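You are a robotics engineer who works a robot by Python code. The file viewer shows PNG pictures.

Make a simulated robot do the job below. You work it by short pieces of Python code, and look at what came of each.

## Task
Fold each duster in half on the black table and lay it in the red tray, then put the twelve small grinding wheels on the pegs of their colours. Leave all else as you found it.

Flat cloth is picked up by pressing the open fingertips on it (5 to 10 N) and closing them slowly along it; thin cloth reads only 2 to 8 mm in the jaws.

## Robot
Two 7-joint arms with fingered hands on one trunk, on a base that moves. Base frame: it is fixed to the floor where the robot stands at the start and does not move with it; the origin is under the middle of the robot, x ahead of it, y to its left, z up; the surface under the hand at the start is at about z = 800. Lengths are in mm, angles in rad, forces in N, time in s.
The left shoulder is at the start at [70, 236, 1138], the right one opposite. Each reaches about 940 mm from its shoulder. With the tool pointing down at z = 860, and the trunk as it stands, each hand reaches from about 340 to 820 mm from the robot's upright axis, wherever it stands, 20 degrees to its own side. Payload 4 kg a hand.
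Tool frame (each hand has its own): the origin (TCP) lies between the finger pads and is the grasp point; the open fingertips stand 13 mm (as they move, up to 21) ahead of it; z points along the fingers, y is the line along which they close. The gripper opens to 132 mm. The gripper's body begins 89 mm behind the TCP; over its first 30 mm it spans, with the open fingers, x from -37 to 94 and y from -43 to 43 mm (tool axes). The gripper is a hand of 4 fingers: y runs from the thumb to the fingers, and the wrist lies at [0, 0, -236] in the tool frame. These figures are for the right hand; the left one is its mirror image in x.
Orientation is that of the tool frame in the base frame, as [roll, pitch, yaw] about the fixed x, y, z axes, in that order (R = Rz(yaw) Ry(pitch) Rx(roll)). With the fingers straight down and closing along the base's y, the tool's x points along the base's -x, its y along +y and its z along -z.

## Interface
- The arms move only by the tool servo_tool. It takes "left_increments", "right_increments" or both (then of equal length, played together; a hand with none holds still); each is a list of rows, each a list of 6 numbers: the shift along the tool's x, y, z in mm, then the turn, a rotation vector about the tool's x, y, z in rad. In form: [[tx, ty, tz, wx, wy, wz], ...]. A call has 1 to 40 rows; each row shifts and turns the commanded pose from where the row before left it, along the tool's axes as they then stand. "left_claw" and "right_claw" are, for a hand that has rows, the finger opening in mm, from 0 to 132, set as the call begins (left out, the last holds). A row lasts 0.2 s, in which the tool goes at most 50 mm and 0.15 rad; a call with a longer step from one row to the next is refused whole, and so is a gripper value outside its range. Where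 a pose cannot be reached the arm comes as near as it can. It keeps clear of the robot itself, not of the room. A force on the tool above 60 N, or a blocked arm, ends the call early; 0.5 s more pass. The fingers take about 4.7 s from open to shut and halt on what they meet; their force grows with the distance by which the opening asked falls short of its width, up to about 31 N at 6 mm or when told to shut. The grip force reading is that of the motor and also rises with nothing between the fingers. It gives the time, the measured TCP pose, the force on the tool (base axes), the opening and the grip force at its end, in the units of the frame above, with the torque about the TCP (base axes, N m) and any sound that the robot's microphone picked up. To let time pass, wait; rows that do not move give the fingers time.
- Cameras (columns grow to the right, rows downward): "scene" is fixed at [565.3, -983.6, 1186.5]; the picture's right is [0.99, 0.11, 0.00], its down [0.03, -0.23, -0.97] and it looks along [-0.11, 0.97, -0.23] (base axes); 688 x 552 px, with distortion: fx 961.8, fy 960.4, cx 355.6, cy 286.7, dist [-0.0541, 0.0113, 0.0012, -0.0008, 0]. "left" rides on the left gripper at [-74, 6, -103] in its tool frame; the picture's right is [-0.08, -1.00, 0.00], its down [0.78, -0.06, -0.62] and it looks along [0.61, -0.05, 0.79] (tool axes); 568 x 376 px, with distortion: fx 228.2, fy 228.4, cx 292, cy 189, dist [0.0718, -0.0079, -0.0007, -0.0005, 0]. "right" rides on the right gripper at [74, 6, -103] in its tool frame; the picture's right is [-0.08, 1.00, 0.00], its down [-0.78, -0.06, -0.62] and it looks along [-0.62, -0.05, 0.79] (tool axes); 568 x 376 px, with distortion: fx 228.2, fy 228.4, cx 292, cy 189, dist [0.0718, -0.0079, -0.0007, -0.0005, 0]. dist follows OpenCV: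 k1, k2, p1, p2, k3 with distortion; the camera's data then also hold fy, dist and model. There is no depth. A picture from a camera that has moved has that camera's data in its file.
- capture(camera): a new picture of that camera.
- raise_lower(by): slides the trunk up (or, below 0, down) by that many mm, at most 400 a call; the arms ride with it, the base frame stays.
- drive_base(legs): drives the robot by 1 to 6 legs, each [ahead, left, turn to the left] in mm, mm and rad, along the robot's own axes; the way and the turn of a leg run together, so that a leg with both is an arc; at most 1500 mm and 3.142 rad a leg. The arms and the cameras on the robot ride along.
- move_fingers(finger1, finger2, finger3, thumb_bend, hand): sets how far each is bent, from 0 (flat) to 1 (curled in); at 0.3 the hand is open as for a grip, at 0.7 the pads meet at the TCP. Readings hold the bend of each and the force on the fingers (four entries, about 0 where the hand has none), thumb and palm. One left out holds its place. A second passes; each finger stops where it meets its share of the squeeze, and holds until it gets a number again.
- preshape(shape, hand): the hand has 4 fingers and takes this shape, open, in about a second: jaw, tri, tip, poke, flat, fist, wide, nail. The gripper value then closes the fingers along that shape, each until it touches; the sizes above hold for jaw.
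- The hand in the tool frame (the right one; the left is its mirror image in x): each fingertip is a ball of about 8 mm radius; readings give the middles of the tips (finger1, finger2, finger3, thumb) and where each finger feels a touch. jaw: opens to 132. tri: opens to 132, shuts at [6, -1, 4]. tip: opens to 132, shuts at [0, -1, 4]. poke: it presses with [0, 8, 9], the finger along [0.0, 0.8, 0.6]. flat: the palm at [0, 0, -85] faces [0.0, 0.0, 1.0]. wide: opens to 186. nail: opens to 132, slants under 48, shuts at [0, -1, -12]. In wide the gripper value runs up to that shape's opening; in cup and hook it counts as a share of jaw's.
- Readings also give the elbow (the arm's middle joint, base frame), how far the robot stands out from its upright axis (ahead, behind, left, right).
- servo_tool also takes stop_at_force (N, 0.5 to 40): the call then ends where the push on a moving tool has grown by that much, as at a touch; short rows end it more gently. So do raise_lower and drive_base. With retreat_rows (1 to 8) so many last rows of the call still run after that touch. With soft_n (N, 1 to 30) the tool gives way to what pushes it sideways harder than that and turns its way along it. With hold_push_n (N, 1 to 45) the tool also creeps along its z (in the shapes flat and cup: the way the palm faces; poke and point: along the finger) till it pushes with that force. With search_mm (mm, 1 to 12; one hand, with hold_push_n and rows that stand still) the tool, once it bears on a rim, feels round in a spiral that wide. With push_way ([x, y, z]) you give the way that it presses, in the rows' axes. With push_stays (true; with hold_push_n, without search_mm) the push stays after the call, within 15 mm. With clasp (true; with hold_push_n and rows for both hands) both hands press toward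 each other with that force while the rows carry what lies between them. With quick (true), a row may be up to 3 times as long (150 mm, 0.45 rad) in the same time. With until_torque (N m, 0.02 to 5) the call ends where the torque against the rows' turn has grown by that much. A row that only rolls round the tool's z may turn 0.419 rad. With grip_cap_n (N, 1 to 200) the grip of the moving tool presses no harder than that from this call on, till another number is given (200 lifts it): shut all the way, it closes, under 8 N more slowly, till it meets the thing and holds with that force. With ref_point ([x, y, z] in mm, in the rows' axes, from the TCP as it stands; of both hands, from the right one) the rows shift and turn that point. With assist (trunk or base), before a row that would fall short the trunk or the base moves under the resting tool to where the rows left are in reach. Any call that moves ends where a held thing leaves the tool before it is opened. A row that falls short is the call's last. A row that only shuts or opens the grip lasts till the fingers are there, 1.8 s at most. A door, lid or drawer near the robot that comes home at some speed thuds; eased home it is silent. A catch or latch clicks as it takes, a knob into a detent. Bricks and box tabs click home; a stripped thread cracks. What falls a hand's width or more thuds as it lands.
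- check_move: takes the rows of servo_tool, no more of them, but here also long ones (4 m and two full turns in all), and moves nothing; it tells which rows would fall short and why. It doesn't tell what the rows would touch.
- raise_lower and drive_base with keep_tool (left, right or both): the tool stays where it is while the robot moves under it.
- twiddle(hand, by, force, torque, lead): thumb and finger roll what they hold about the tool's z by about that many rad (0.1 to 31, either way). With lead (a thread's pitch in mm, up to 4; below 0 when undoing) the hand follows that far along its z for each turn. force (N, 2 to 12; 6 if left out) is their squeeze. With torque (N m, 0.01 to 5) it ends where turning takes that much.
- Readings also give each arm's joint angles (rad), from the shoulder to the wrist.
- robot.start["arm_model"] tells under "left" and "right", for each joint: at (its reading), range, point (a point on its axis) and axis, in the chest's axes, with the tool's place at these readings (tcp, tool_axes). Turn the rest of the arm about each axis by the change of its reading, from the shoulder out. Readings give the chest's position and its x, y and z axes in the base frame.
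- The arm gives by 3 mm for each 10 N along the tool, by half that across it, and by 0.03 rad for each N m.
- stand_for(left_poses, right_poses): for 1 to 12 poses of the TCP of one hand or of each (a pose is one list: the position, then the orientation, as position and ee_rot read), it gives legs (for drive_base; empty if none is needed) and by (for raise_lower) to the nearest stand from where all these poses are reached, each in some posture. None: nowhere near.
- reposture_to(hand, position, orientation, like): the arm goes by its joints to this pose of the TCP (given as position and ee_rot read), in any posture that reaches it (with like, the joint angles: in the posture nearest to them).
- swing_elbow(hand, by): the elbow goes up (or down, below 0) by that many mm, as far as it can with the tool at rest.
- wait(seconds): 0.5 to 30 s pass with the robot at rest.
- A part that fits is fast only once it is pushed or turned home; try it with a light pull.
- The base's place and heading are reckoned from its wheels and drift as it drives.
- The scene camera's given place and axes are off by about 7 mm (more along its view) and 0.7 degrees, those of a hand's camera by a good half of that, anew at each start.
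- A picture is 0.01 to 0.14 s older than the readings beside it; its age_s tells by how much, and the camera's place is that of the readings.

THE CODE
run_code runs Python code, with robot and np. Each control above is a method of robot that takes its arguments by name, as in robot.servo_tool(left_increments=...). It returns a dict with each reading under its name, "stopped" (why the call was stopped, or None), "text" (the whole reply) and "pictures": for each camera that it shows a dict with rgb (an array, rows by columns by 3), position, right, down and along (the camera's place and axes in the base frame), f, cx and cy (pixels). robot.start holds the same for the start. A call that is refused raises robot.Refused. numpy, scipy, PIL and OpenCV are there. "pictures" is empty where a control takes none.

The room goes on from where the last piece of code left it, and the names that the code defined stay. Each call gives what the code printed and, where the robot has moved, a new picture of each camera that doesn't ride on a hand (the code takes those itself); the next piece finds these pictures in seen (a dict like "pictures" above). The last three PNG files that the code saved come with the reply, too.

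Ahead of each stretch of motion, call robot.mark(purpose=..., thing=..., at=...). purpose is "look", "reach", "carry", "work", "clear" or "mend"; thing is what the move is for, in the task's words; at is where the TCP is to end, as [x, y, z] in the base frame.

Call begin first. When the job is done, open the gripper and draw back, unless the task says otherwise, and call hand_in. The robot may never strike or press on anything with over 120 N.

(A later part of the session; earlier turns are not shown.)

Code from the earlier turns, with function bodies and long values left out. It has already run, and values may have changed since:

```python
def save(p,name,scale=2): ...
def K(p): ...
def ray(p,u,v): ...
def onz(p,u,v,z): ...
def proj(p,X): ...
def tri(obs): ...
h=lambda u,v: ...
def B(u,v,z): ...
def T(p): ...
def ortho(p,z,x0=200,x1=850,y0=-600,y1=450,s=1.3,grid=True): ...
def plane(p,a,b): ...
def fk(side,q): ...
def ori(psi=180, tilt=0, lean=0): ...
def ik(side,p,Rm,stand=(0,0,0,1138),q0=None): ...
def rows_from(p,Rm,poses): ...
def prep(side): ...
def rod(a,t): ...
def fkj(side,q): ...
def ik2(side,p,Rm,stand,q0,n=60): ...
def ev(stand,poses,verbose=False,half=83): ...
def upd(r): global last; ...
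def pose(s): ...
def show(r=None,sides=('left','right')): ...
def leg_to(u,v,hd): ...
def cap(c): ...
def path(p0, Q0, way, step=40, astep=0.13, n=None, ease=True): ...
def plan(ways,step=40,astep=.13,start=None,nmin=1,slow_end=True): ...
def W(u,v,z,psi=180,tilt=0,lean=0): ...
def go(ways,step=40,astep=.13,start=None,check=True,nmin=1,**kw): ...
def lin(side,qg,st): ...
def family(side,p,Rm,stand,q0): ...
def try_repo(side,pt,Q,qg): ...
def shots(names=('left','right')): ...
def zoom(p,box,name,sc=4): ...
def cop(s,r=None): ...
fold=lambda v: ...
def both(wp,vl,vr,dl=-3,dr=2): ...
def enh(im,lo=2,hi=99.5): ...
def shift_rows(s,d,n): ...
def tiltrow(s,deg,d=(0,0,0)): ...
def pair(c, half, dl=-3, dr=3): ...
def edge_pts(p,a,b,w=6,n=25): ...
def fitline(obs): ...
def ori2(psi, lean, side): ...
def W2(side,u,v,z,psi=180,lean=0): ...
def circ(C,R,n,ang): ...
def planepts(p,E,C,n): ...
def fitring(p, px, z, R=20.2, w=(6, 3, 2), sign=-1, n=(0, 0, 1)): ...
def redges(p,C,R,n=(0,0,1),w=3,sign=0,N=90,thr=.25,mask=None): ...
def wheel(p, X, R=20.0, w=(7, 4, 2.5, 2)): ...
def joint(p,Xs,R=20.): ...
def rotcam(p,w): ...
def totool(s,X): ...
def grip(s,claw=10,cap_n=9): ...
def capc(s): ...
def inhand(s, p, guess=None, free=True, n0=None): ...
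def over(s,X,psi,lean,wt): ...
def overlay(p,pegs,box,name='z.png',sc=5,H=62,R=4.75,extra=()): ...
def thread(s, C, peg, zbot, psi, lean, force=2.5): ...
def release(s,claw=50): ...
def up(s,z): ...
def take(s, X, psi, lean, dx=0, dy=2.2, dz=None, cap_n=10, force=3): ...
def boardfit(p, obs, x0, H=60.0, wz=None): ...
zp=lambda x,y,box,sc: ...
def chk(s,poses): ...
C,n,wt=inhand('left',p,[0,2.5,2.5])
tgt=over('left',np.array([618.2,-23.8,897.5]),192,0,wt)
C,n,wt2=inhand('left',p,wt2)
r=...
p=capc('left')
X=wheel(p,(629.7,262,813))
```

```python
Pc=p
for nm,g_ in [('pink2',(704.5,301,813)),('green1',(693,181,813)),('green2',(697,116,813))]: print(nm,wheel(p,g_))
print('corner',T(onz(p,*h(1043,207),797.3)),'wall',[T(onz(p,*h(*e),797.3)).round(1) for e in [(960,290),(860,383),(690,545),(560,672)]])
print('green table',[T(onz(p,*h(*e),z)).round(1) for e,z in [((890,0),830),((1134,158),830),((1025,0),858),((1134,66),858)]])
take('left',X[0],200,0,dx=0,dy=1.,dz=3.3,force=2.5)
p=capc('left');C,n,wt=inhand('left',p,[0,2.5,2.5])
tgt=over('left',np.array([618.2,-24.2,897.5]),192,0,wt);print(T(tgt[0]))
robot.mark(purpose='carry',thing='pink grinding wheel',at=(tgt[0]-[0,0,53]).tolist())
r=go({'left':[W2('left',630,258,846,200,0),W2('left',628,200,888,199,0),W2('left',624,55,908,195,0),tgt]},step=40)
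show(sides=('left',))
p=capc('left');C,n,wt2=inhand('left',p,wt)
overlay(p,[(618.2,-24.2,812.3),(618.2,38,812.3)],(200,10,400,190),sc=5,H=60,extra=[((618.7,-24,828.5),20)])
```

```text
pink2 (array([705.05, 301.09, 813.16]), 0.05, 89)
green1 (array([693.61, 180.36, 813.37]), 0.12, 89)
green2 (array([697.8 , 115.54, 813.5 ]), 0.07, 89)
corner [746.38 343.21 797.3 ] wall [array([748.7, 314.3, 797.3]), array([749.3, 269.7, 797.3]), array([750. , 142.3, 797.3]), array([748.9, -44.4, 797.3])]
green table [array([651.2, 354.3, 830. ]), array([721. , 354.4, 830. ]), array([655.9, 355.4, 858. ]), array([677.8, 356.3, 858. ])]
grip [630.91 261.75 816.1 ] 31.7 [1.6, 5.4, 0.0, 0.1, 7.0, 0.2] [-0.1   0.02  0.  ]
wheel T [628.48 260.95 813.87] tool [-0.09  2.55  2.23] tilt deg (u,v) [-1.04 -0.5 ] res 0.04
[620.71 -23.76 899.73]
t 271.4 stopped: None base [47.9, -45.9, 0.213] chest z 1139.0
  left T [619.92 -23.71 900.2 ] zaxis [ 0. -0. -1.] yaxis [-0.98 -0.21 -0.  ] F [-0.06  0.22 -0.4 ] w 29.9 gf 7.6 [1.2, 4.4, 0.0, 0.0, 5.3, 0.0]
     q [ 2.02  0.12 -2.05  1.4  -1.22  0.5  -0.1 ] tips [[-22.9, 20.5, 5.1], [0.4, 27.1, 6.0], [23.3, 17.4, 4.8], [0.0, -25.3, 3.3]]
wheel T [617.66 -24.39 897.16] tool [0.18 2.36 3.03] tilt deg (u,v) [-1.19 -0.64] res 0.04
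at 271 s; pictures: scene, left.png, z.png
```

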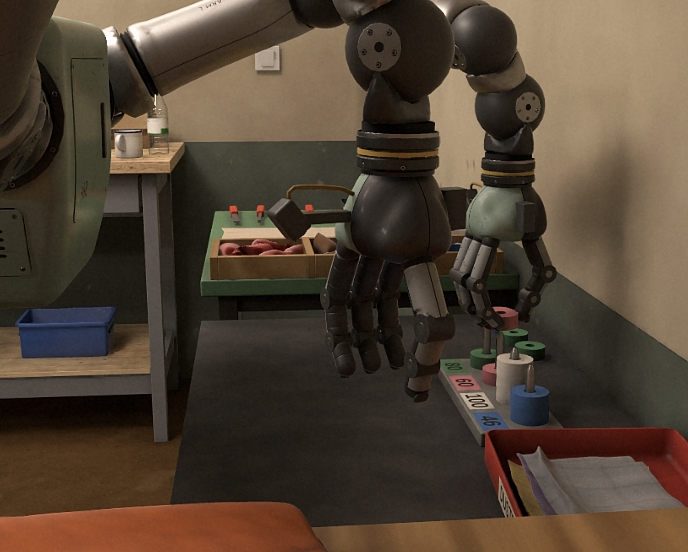

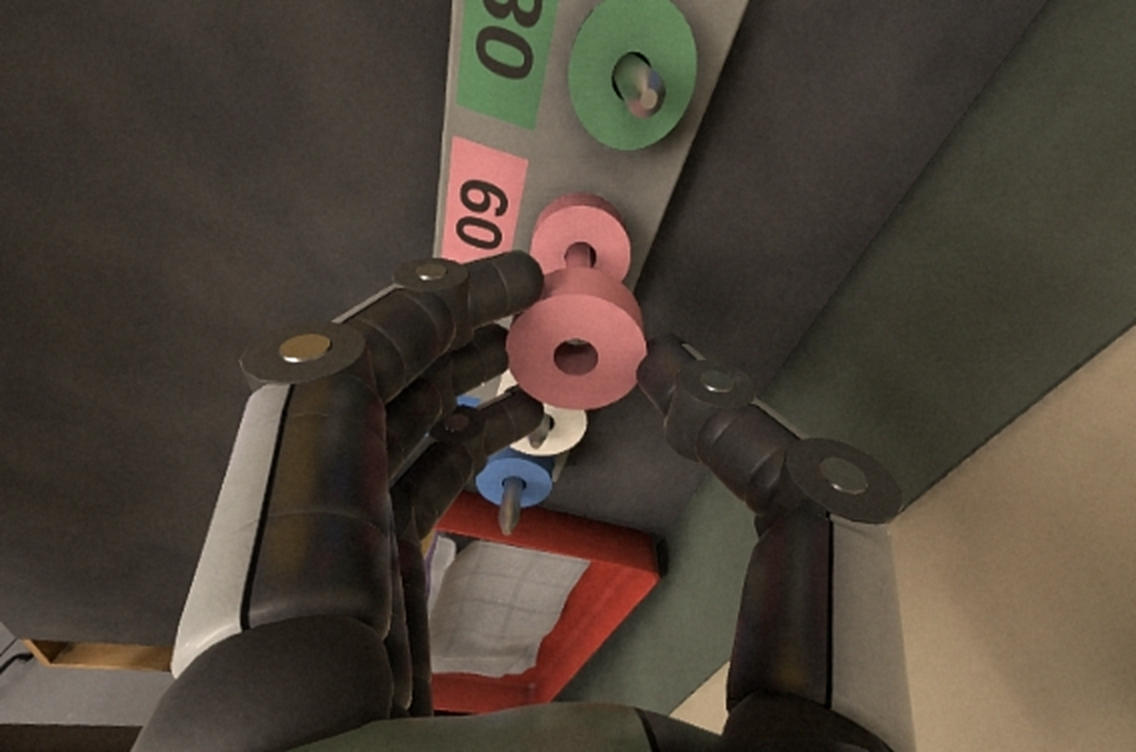

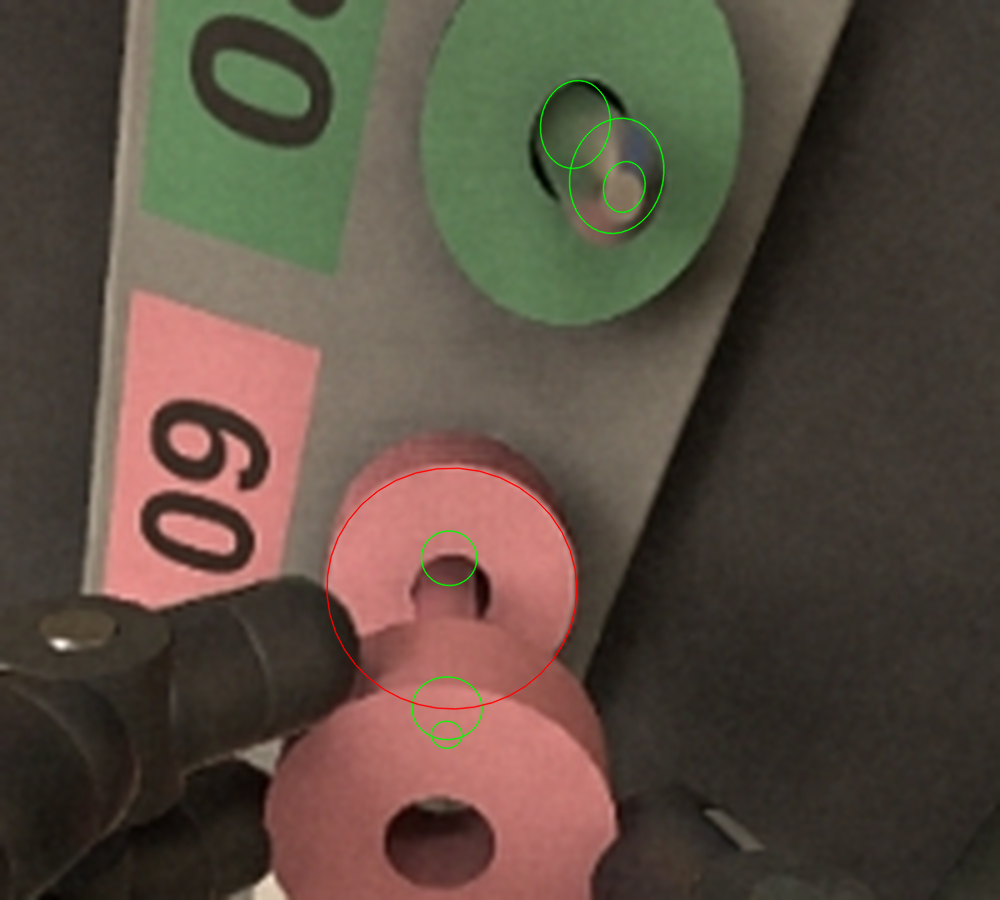

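```python
r=thread('left',C,(618.1,-24.4,872.3),829.0,192,0)
show(sides=('left',))
p=capc('left');C,n,wt2=inhand('left',p,wt2)
assert abs(T(C)[2]-845)<2.5
robot.mark(purpose='clear',thing='pink grinding wheel',at=up('left',893)[0].tolist())
release('left',48)
robot.mark(purpose='reach',thing='green grinding wheel',at=B(695,116,819).tolist())
r=go({'left':[up('left',872),up('left',892),W2('left',636,22,906,207,2.5),W2('left',672,92,902,233,6),W2('left',690,114,878,243,7),W2('left',693,116,846,245,7)]},step=36)
show(sides=('left',))
p=capc('left');X=wheel(p,(697.8,115.5,813.5));print(X,totool('left',X[0]));print(wheel(p,(693.6,180.4,813.4)))
```

```text
t 274.0 stopped: None base [47.9, -45.9, 0.213] chest z 1139.0
  left T [620.5  -23.83 848.2 ] zaxis [ 0. -0. -1.] yaxis [-0.98 -0.21 -0.  ] F [ 0.02  0.1  -0.4 ] w 29.7 gf 8.3 [1.1, 5.6, 0.1, 0.0, 6.3, 0.1]
     q [ 1.92  0.12 -2.08  1.4  -1.16  0.42 -0.08] tips [[-22.9, 20.5, 5.1], [-0.2, 27.2, 4.9], [23.3, 17.4, 4.8], [0.5, -23.9, 2.8]]
wheel T [618.28 -24.33 845.48] tool [0.01 2.29 2.71] tilt deg (u,v) [-0.86  0.21] res 0.05
t 278.1 stopped: None base [47.9, -45.9, 0.213] chest z 1139.2
  left T [692.54 115.95 846.7 ] zaxis [ 0.1  -0.05 -0.99] yaxis [-0.43 -0.9   0.  ] F [0.  0.  0.3] w 47.5 gf 0.1 [0.1, 0.1, 0.1, 0.1, 0.0, 0.0]
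     q [ 1.86  0.41 -2.05  1.33 -1.18  0.29  0.49] tips [[-23.2, 32.0, 6.1], [-0.4, 31.6, 5.2], [23.9, 31.5, 4.5], [0.1, -32.9, 4.3]]
(array([699.93, 116.7 , 813.43]), 0.08, 90) [ 2.57 -3.85 33.78]
(array([695.93, 182.1 , 812.67]), 0.07, 90)
at 278 s; pictures: scene, left.png
```

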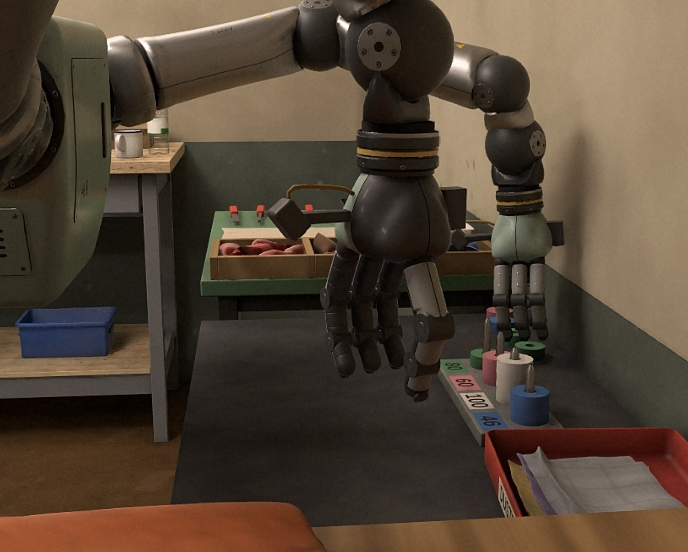

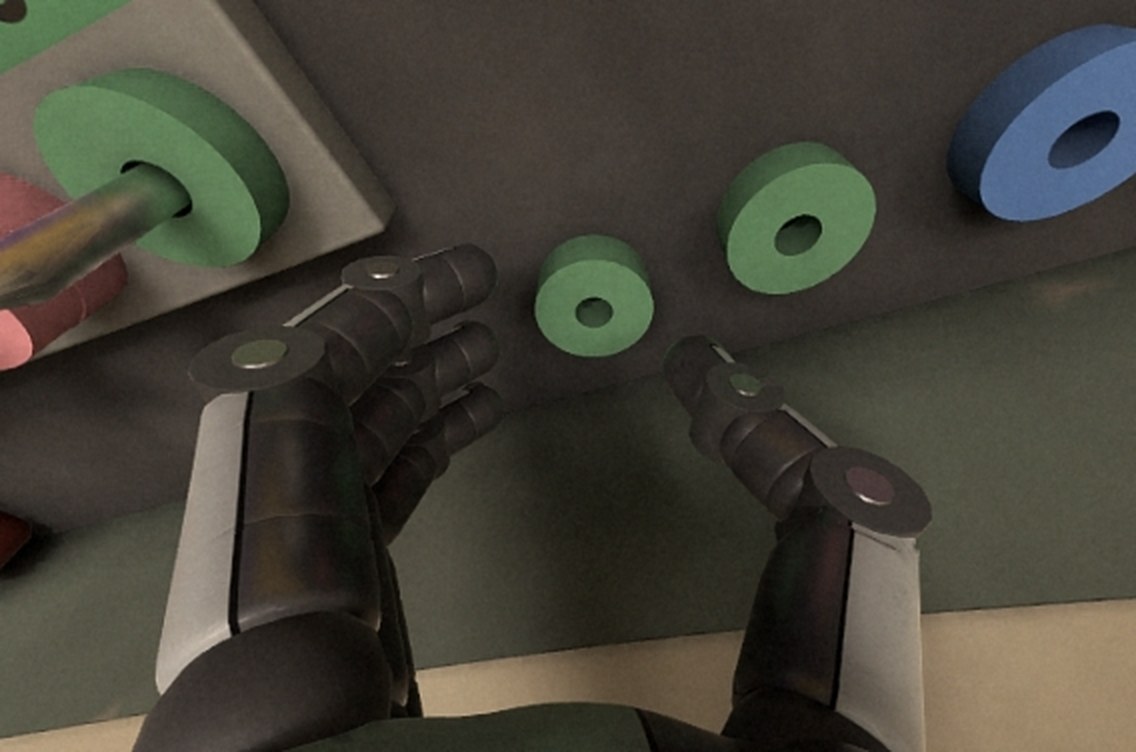

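```python
print('wall',[T(onz(p,*h(*e),797.4)).round(1) for e in [(560,398),(900,311),(1130,247)]],'board corner',T(onz(p,*h(384,231),812.5)))
take('left',X[0],245,7,dx=2.5,dy=1.,dz=5.4,force=2.5)
p=capc('left');C,n,wt=inhand('left',p,[2,2.5,4.5])
tgt=over('left',np.array([618.3,37.8,897.5]),198,7,wt);print(T(tgt[0]))
robot.mark(purpose='carry',thing='green grinding wheel',at=(tgt[0]-[0,0,53]).tolist())
r=go({'left':[W2('left',696,118,848,245,7),W2('left',682,106,888,238,7),W2('left',650,72,907,217,7),tgt]},step=32)
show(sides=('left',))
p=capc('left');C,n,wt2=inhand('left',p,wt)
overlay(p,[(618.3,37.8,812.3)],(200,10,400,190),sc=5,H=60,extra=[((618,37.5,828.4),20)])
print(wheel(p,(618,37.5,828.4),w=(3,2,2)))
```

```text
wall [array([750.5,  82.1, 797.4]), array([751. , 219.2, 797.4]), array([748.9, 281.6, 797.4])] board corner [651.78  68.39 812.5 ]
grip [698.91 118.48 819.1 ] 30.8 [1.4, 6.2, 0.0, 0.1, 7.9, 0.0] [0.32 0.55 0.6 ]
wheel T [699.24 116.01 814.55] tool [0.75 2.12 4.68] tilt deg (u,v) [-0.07 -1.36] res 0.05
[619.91  39.71 902.05]
t 283.0 stopped: None base [47.9, -45.9, 0.213] chest z 1138.9
  left T [619.84  39.9  902.7 ] zaxis [ 0.04 -0.12 -0.99] yaxis [-0.95 -0.31  0.  ] F [-0.1   0.02 -0.1 ] w 29.9 gf 10.0 [1.6, 6.8, 0.1, 0.0, 8.3, 0.0]
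     q [ 2.01  0.4  -2.02  1.59 -1.16  0.41 -0.05] tips [[-22.7, 19.4, 3.9], [0.1, 27.7, 6.7], [23.6, 16.9, 4.6], [0.8, -23.9, 2.7]]
wheel T [617.78  37.62 897.61] tool [0.89 2.66 5.25] tilt deg (u,v) [-0.64 -0.72] res 0.05
(array([618.43,  36.28, 829.32]), 0.05, 58)
at 283 s; pictures: scene, left.png, z.png
```

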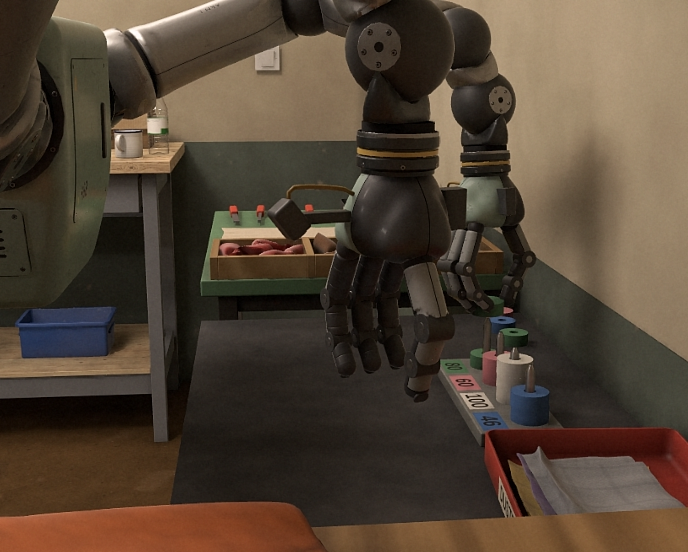

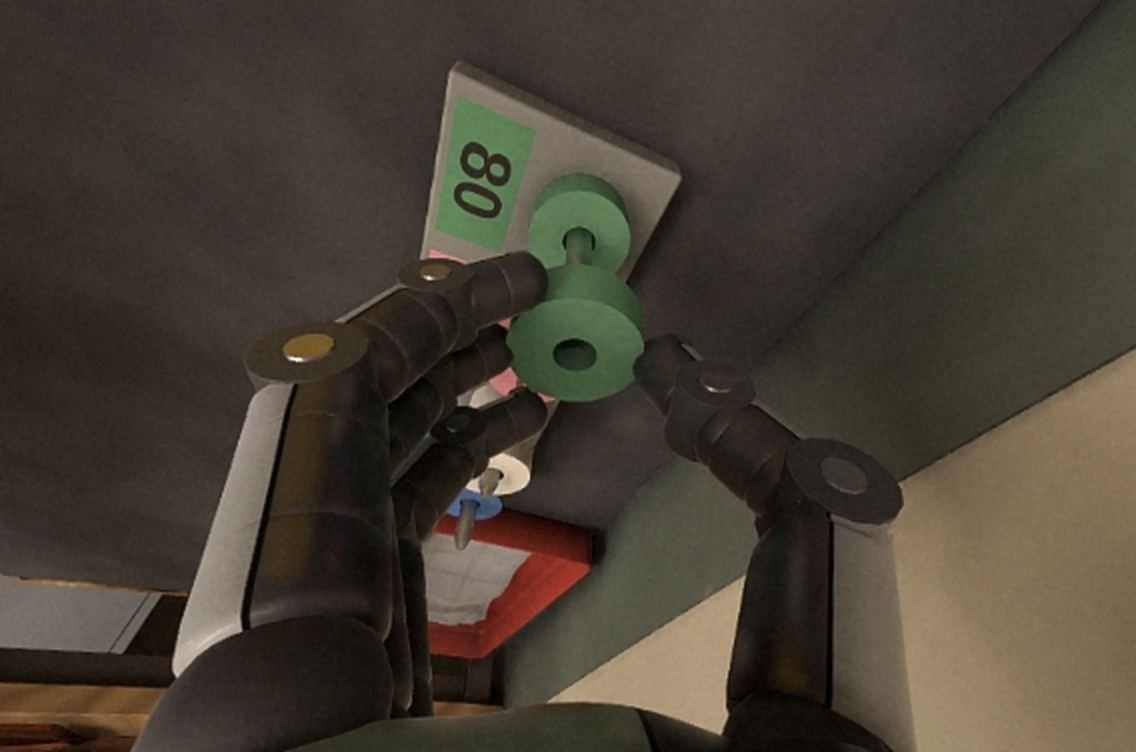

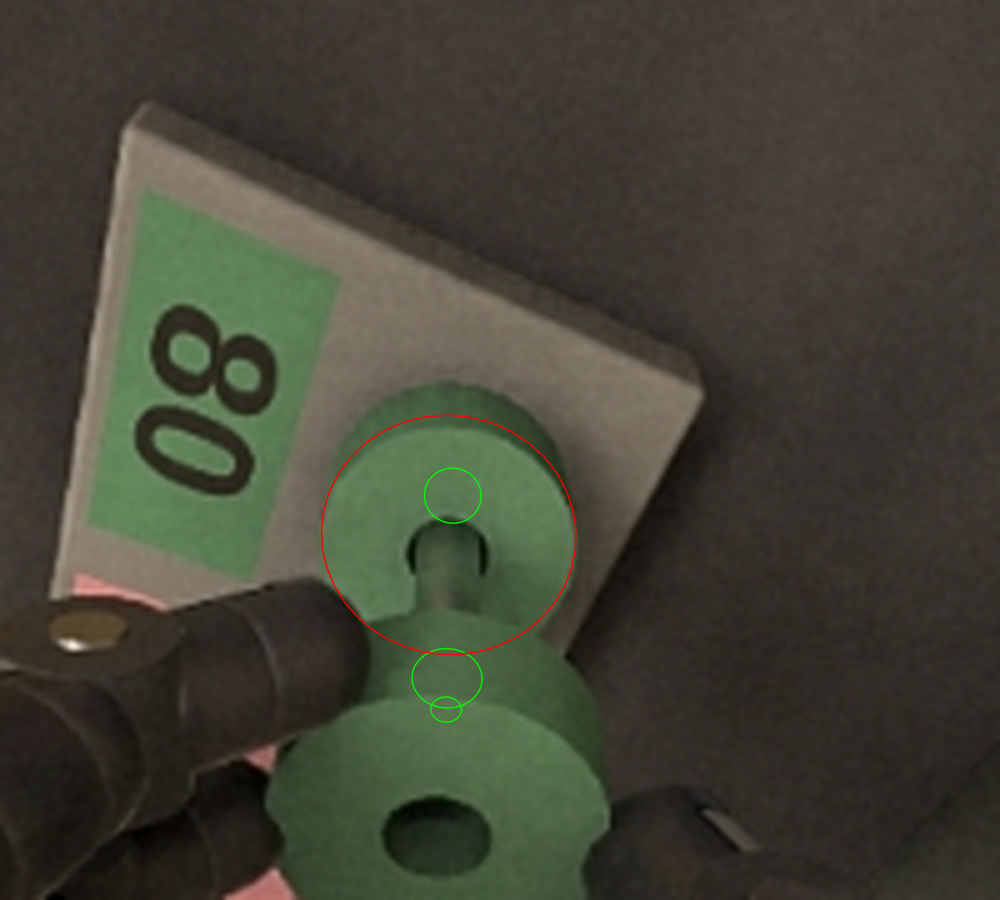

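```python
r=thread('left',C,(618.4,36.7,873.3),829.7,198,7)
show(sides=('left',))
p=capc('left');C,n,wt2=inhand('left',p,wt2)
assert abs(T(C)[2]-845.7)<2.5
robot.mark(purpose='clear',thing='green grinding wheel',at=up('left',896)[0].tolist())
release('left',48)
robot.mark(purpose='reach',thing='green grinding wheel',at=B(694,183,819).tolist())
r=go({'left':[up('left',875),up('left',895),W2('left',640,85,906,212,7),W2('left',676,157,898,235,6.3),W2('left',690,180,874,244,6),W2('left',692.5,183,846,245,6)]},step=36)
show(sides=('left',))
p=capc('left');X=wheel(p,(695.9,182.1,812.7));print(X,totool('left',X[0]));print(wheel(p,(696,246,812.7)),wheel(p,(707,303,812.7)))
```

```text
t 285.7 stopped: None base [47.9, -45.9, 0.213] chest z 1140.2
  left T [620.09  39.13 850.9 ] zaxis [ 0.04 -0.12 -0.99] yaxis [-0.95 -0.31  0.  ] F [-0.17  0.14  1.9 ] w 29.3 gf 9.9 [1.5, 6.5, 0.0, 0.0, 7.7, 0.0]
     q [ 1.93  0.39 -2.06  1.59 -1.09  0.33 -0.04] tips [[-22.6, 17.6, 4.0], [0.3, 27.6, 6.3], [23.6, 16.9, 4.6], [0.3, -25.2, 3.8]]
wheel T [618.44  37.14 846.35] tool [0.83 2.18 4.68] tilt deg (u,v) [0.28 0.33] res 0.07
t 289.8 stopped: None base [47.9, -45.9, 0.213] chest z 1140.0
  left T [692.16 183.4  846.  ] zaxis [ 0.09 -0.04 -0.99] yaxis [-0.42 -0.91  0.  ] F [0.06 0.29 0.4 ] w 47.1 gf 0.1 [0.1, 0.1, 0.0, 0.0, 0.1, 0.0]
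     q [ 1.87  0.52 -2.08  1.32 -1.19  0.3   0.38] tips [[-23.4, 30.7, 6.6], [-0.6, 32.3, 5.7], [23.3, 31.2, 4.6], [-0.7, -32.6, 3.7]]
(array([696.14, 181.88, 813.65]), 0.05, 90) [ 0.97 -0.36 32.61]
(array([696.1 , 246.12, 813.14]), 0.07, 90) (array([707.5 , 303.19, 812.66]), 0.09, 86)
at 290 s; pictures: scene, left.png
```

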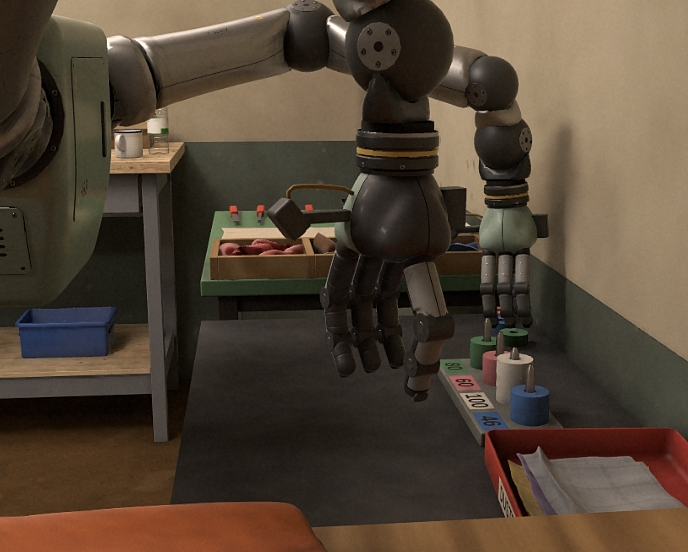

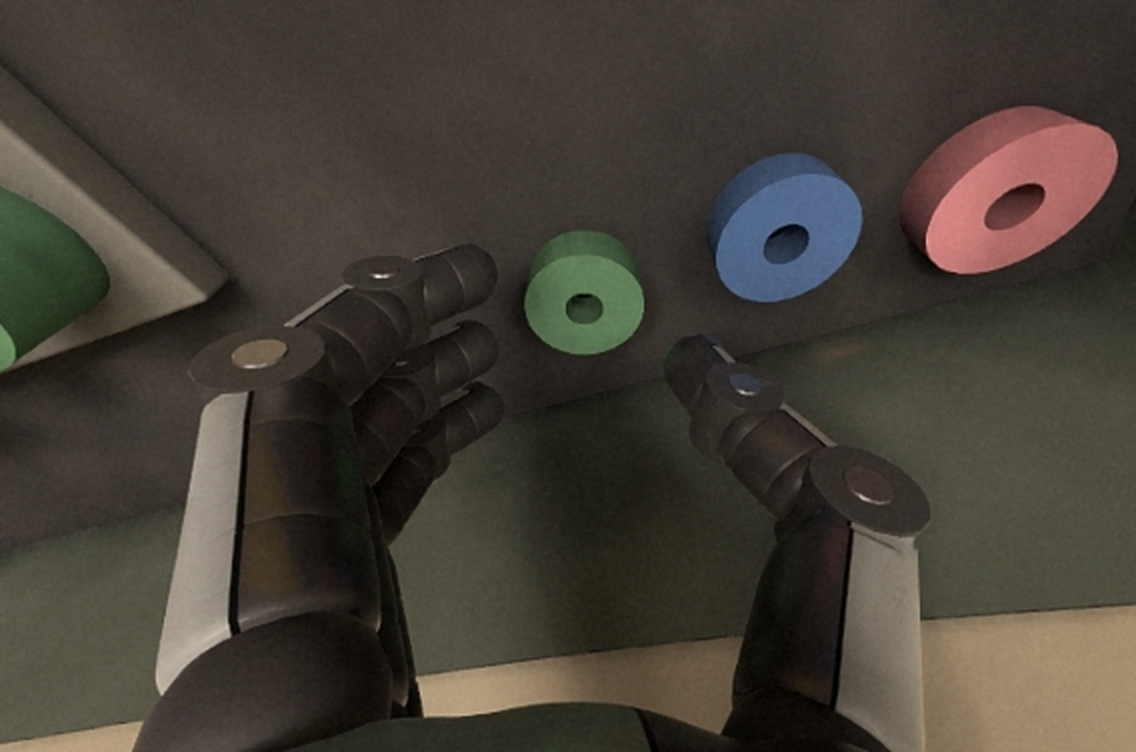

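```python
Pg=p
print('wall',[T(onz(p,*h(*e),797.4)).round(1) for e in [(560,404),(860,323),(1090,265)]])
take('left',X[0],245,6,dx=1.5,dy=.5,dz=5.,force=2.5)
p=capc('left');C,n,wt=inhand('left',p,[1,2.5,4.5])
tgt=over('left',np.array([618.6,36.9,898.]),210,6,wt);print(T(tgt[0]))
robot.mark(purpose='carry',thing='green grinding wheel',at=(tgt[0]-[0,0,36]).tolist())
r=go({'left':[W2('left',693.5,181,848,245,6),W2('left',680,155,886,239,6),W2('left',648,92,907,223,6),tgt]},step=34)
show(sides=('left',))
p=capc('left');C,n,wt2=inhand('left',p,wt)
overlay(p,[(618.6,36.9,813.3)],(200,10,400,190),sc=5,H=60,extra=[((618.6,36.9,845.5),20)])
print(wheel(p,(618.6,36.9,845.5),w=(3,2,2)))
```

```text
wall [array([752.2, 148.9, 797.4]), array([749.8, 273.7, 797.4]), array([750.1, 340.2, 797.4])]
grip [695.22 183.36 818.6 ] 30.6 [1.4, 5.8, 0.0, 0.0, 7.7, 0.1] [0.28 0.35 0.2 ]
wheel T [694.83 180.44 814.83] tool [0.48 2.81 3.85] tilt deg (u,v) [-0.03 -1.33] res 0.05
[620.6   39.07 901.78]
t 294.6 stopped: None base [47.9, -45.9, 0.213] chest z 1138.8
  left T [620.26  37.56 901.5 ] zaxis [ 0.05 -0.08 -1.  ] yaxis [-0.86 -0.5  -0.  ] F [ 0.12  0.08 -0.3 ] w 30.6 gf 9.7 [1.5, 6.2, 0.1, 0.0, 7.9, 0.0]
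     q [ 2.01  0.37 -2.    1.59 -1.19  0.38  0.18] tips [[-22.5, 18.8, 4.4], [0.1, 28.8, 6.5], [23.1, 17.8, 3.3], [0.0, -24.4, 2.8]]
wheel T [618.32  35.09 897.93] tool [0.8  2.93 3.66] tilt deg (u,v) [-0.68 -1.69] res 0.04
(array([619.04,  37.68, 845.53]), 0.07, 41)
at 295 s; pictures: scene, left.png, z.png
```

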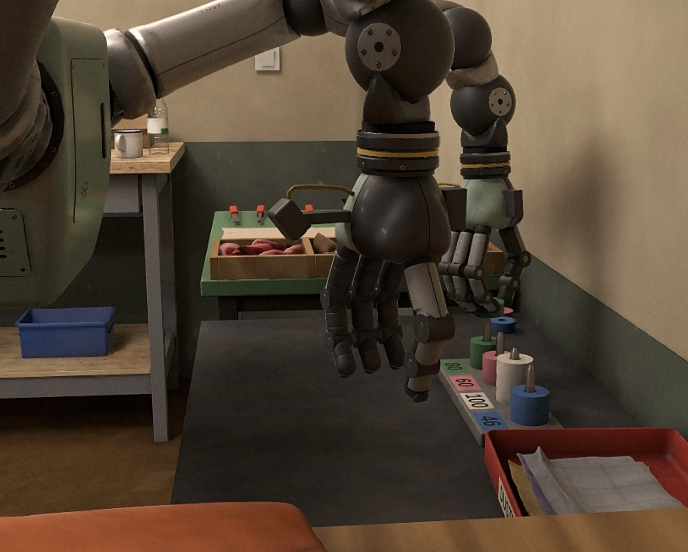

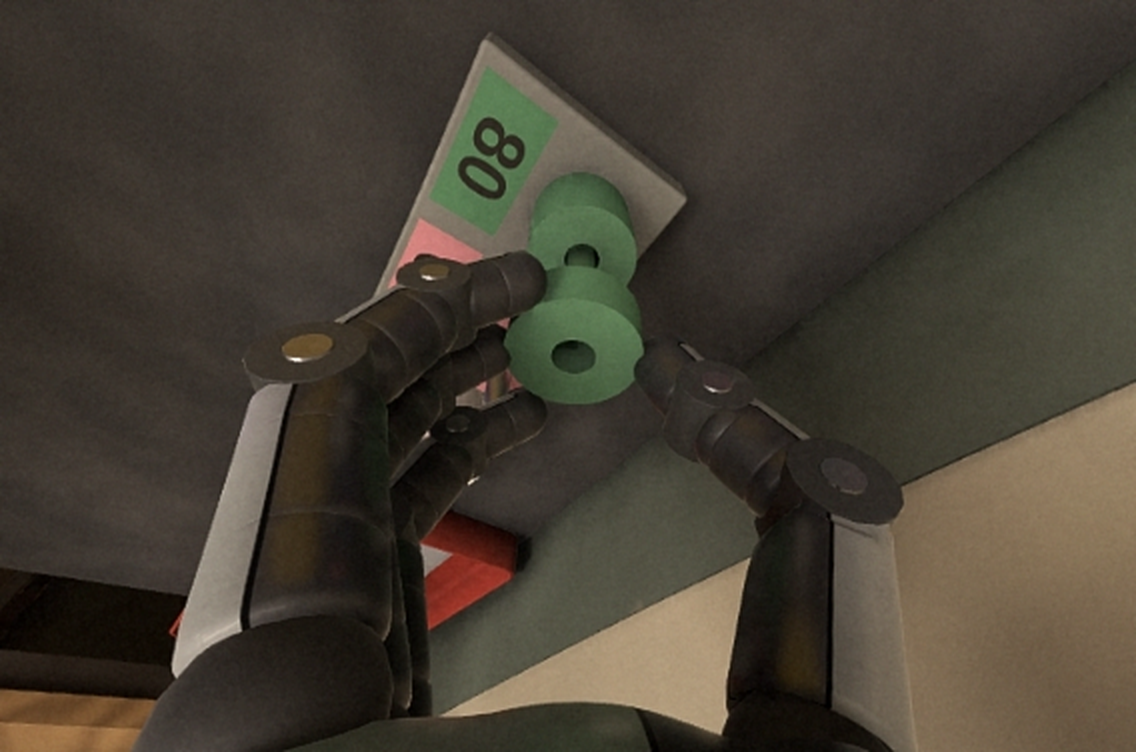

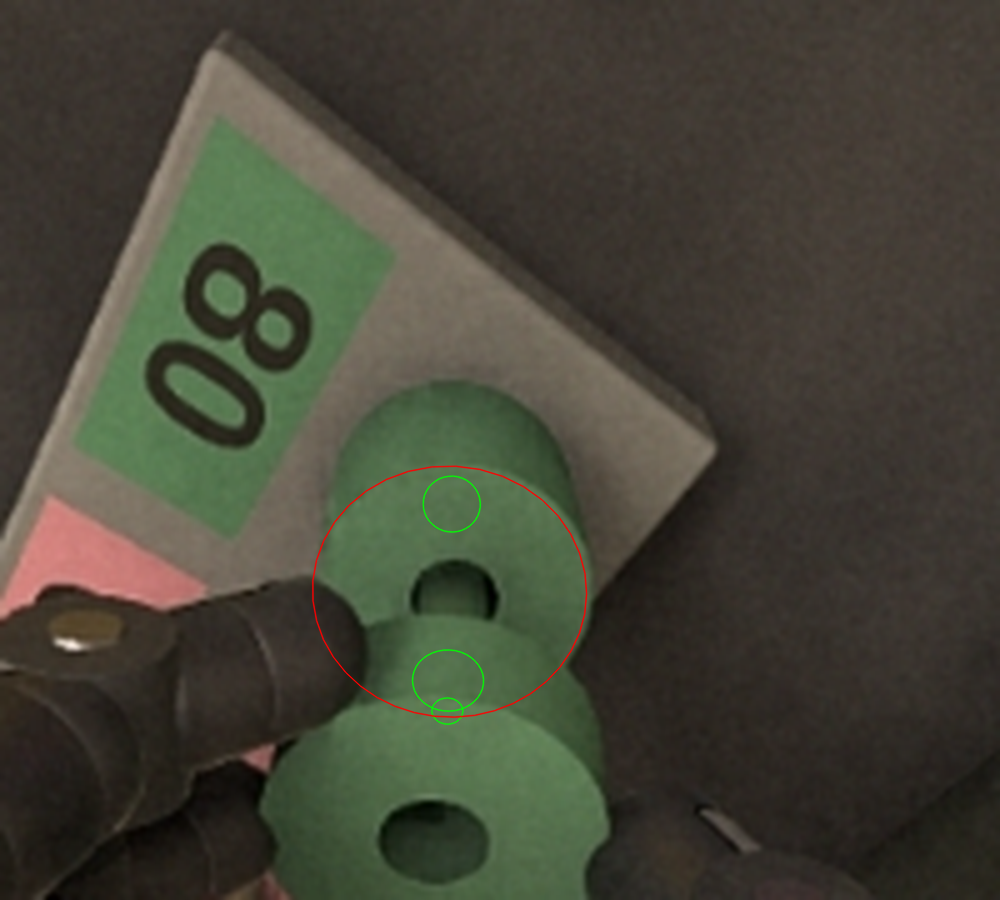

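```python
r=thread('left',C,(619.0,37.5,873.5),846.0,210,6)
show(sides=('left',))
p=capc('left');C,n,wt2=inhand('left',p,wt2)
assert abs(T(C)[2]-862)<2.5
robot.mark(purpose='clear',thing='green grinding wheel',at=up('left',896)[0].tolist())
release('left',47)
robot.mark(purpose='reach',thing='blue grinding wheel',at=B(694,246,819).tolist())
r=go({'left':[up('left',892),W2('left',636,85,905,215,6),W2('left',674,205,896,227,6.7),W2('left',688,241,872,231,7),W2('left',691.5,245,846,232,7)]},step=38)
show(sides=('left',))
p=capc('left');X=wheel(p,(696,246,813));print(X,totool('left',X[0]));print(wheel(p,(707,303,812.7)))
```

```text
t 296.5 stopped: None base [48.0, -45.9, 0.213] chest z 1138.9
  left T [621.59  40.45 865.8 ] zaxis [ 0.05 -0.09 -0.99] yaxis [-0.87 -0.5   0.  ] F [-0.27  0.16  1.3 ] w 30.6 gf 10.6 [1.5, 6.7, 0.0, 0.1, 8.1, 0.0]
     q [ 1.94  0.38 -2.02  1.58 -1.15  0.33  0.16] tips [[-22.5, 18.8, 4.4], [0.1, 28.8, 6.5], [23.1, 17.8, 3.3], [0.0, -24.4, 2.8]]
wheel T [619.67  37.9  862.35] tool [0.89 2.92 3.58] tilt deg (u,v) [-0.22 -0.02] res 0.06
t 300.5 stopped: None base [47.9, -45.9, 0.213] chest z 1139.2
  left T [690.91 244.39 845.2 ] zaxis [ 0.1  -0.08 -0.99] yaxis [-0.62 -0.79  0.01] F [0.26 0.25 0.2 ] w 47.3 gf 0.1 [0.1, 0.1, 0.0, 0.0, 0.0, 0.1]
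     q [ 1.92  0.63 -2.17  1.32 -1.12  0.37  0.05] tips [[-22.7, 31.4, 5.0], [0.0, 31.9, 5.8], [23.3, 30.8, 5.3], [-0.2, -33.4, 3.0]]
(array([695.43, 245.27, 813.83]), 0.06, 90) [-0.95 -3.66 31.48]
(array([706.97, 302.12, 813.28]), 0.07, 85)
at 301 s; pictures: scene, left.png
```

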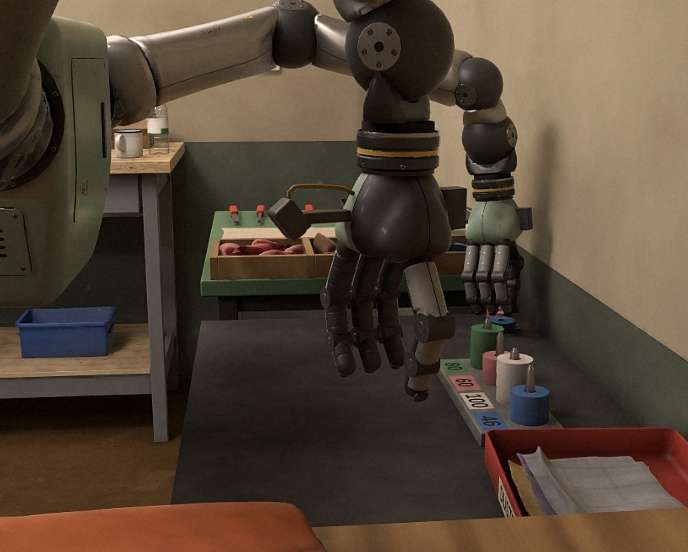

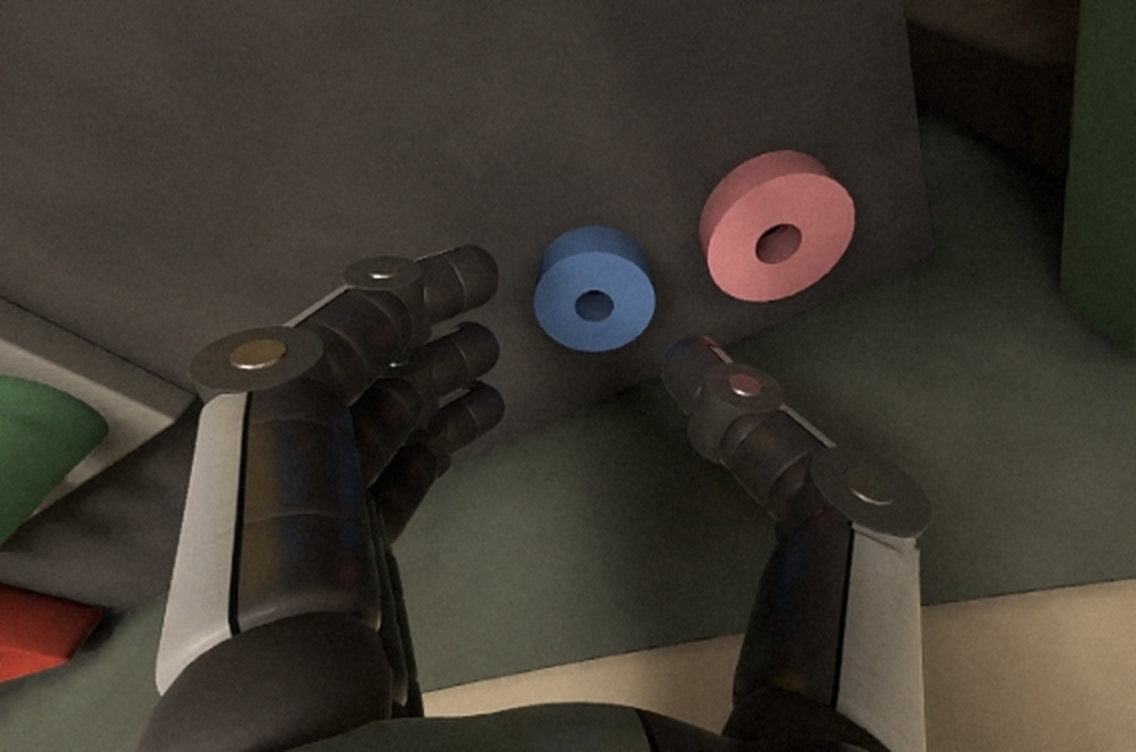

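```python
Pb=p
print('wall',[T(onz(p,*h(*e),797.6)).round(1) for e in [(480,449),(620,391),(800,315),(932,252)]],'green table',[T(onz(p,*h(*e),830)).round(1) for e in [(1080,10),(1060,290)]])
take('left',X[0],232,7,dx=1.5,dy=-1.2,dz=5.2,force=2.5)
p=capc('left');C,n,wt=inhand('left',p,[1,2.5,4.5])
tgt=over('left',np.array([619,-147.8,897.]),210,7,wt);print(T(tgt[0]))
robot.mark(purpose='carry',thing='blue grinding wheel',at=(tgt[0]-[0,0,36]).tolist())
r=go({'left':[W2('left',691,241,848,232,7),W2('left',678,195,890,229,7),W2('left',650,50,914,220,7),W2('left',628,-95,912,212,7),tgt]},step=42)
show(sides=('left',))
p=capc('left');C,n,wt2=inhand('left',p,wt)
overlay(p,[(619,-147.8,812),(619,-85.5,812.3)],(200,10,400,190),sc=5,H=60,extra=[((618.8,-147.8,844),20)])
print(wheel(p,(618.8,-147.8,844),w=(3,2,2)),wheel(p,(619.5,-85.5,860),w=(4,3,2,2)))
```

```text
wall [array([748.8, 141.1, 797.6]), array([750.5, 223.7, 797.6]), array([751.3, 301.2, 797.6]), array([748.6, 342.9, 797.6])] green table [array([680.2, 356.6, 830. ]), array([749.6, 356.5, 830. ])]
grip [694.61 245.45 819.6 ] 30.4 [1.6, 5.7, 0.0, 0.1, 8.0, 0.1] [0.5  0.41 0.9 ]
wheel T [693.74 243.38 814.37] tool [-0.04  2.16  5.27] tilt deg (u,v) [-0.59 -0.78] res 0.04
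[ 620.58 -146.2   902.23]
t 306.7 stopped: None base [47.9, -45.9, 0.213] chest z 1139.1
  left T [ 620.6  -146.53  900.  ] zaxis [ 0.06 -0.1  -0.99] yaxis [-0.87 -0.5  -0.  ] F [-0.06  0.22 -0.3 ] w 31.0 gf 10.5 [1.6, 6.5, 0.0, 0.0, 7.9, 0.0]
     q [ 1.94 -0.08 -1.93  1.23 -1.19  0.43  0.3 ] tips [[-23.2, 19.9, 5.4], [-0.3, 27.8, 5.0], [22.4, 15.8, 3.7], [0.4, -24.5, 3.4]]
wheel T [ 619.19 -148.1   894.93] tool [0.04 2.02 5.11] tilt deg (u,v) [-1.11  0.01] res 0.04
(array([ 621.1 , -149.44,  841.64]), 0.04, 29) (array([620.12, -85.89, 861.47]), 0.03, 66)
at 307 s; pictures: scene, left.png, z.png
```

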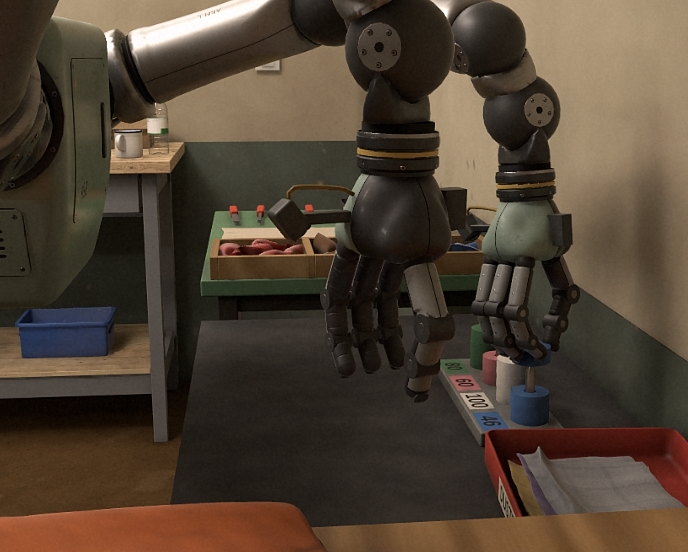

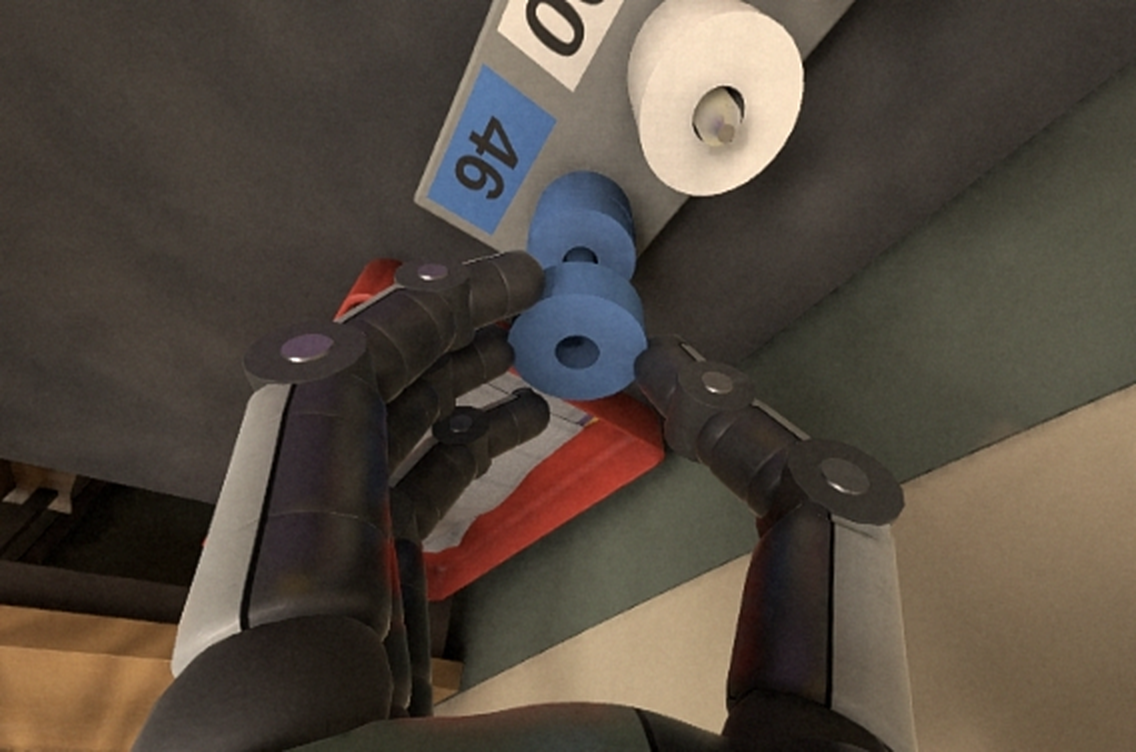

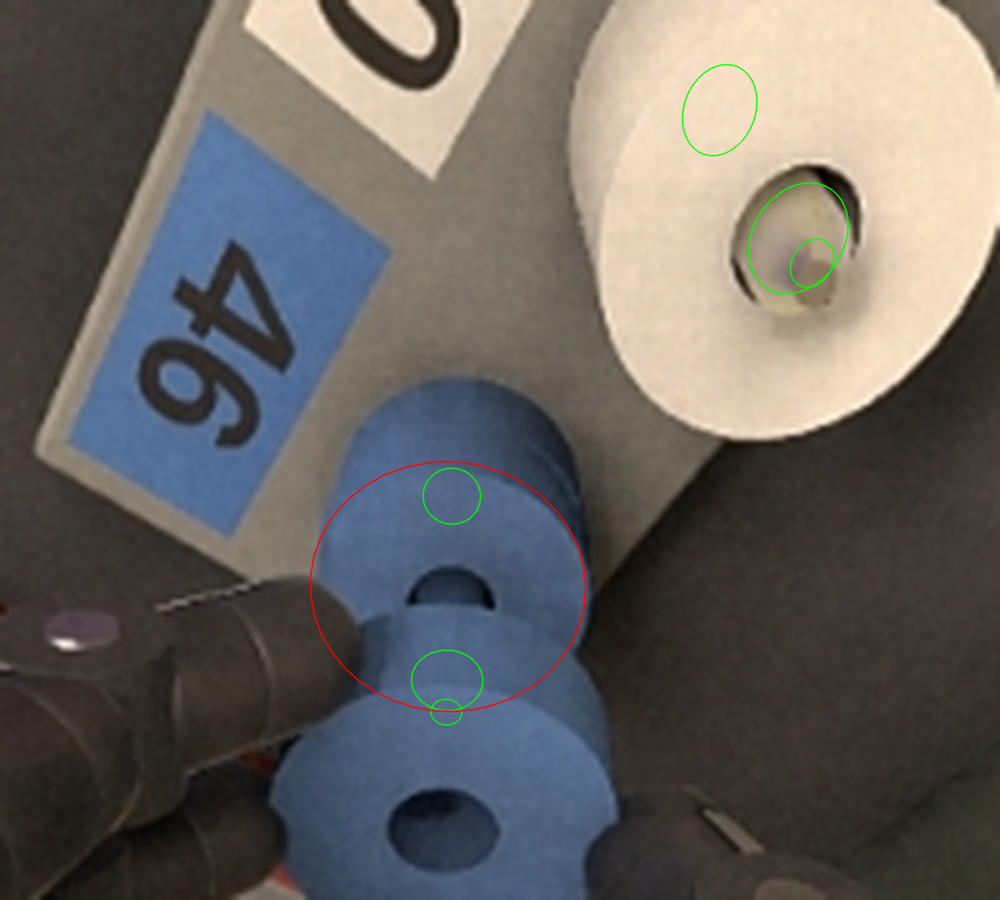

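```python
r=thread('left',C,(619.8,-148.3,873.3),845.7,210,7)
show(sides=('left',))
p=capc('left');C,n,wt2=inhand('left',p,wt2)
assert abs(T(C)[2]-861.7)<2.5
robot.mark(purpose='clear',thing='blue grinding wheel',at=up('left',896)[0].tolist())
release('left',47)
robot.mark(purpose='reach',thing='pink grinding wheel',at=B(682.6,278.2,826).tolist())
r=go({'left':[up('left',893),W2('left',628,-95,907,212,6),W2('left',652,90,905,219,3),W2('left',674,235,885,224,0.5),W2('left',681,272,864,225,0),W2('left',682,277.5,848,225,0)]},step=42)
show(sides=('left',))
p=capc('left');X=wheel(p,(706.2,301.8,813.4),w=(3,2.5,2));print(X,totool('left',X[0]))
overlay(p,[],(280,100,460,240),sc=5,extra=[(X[0],20),(X[0],6.35)])
```

```text
t 308.5 stopped: None base [47.9, -45.9, 0.213] chest z 1139.2
  left T [ 621.43 -146.91  867.1 ] zaxis [ 0.07 -0.11 -0.99] yaxis [-0.86 -0.5  -0.  ] F [0.04 0.2  0.7 ] w 31.0 gf 9.5 [1.5, 6.6, 0.0, 0.1, 8.1, 0.0]
     q [ 1.88 -0.08 -1.95  1.23 -1.16  0.39  0.31] tips [[-23.2, 19.9, 5.4], [-0.3, 27.8, 5.0], [22.4, 15.8, 3.7], [0.7, -25.2, 3.1]]
wheel T [ 620.32 -148.27  862.04] tool [-0.02  1.66  5.09] tilt deg (u,v) [-0.54  0.24] res 0.07
t 313.6 stopped: None base [47.9, -45.9, 0.213] chest z 1139.4
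  left T [681.97 277.37 848.6 ] zaxis [-0.  0. -1.] yaxis [-0.71 -0.71  0.  ] F [-0.2   0.04  0.  ] w 46.9 gf 0.1 [0.0, 0.0, 0.0, 0.0, 0.0, 0.0]
     q [ 1.94  0.55 -2.28  1.2  -1.2   0.47 -0.16] tips [[-23.3, 32.0, 5.1], [0.0, 32.1, 5.3], [22.8, 30.6, 5.6], [-0.1, -32.9, 3.1]]
(array([705.8 , 302.02, 812.33]), 0.05, 71) [ -0.51 -34.34  36.21]
at 314 s; pictures: scene, left.png, z.png
```

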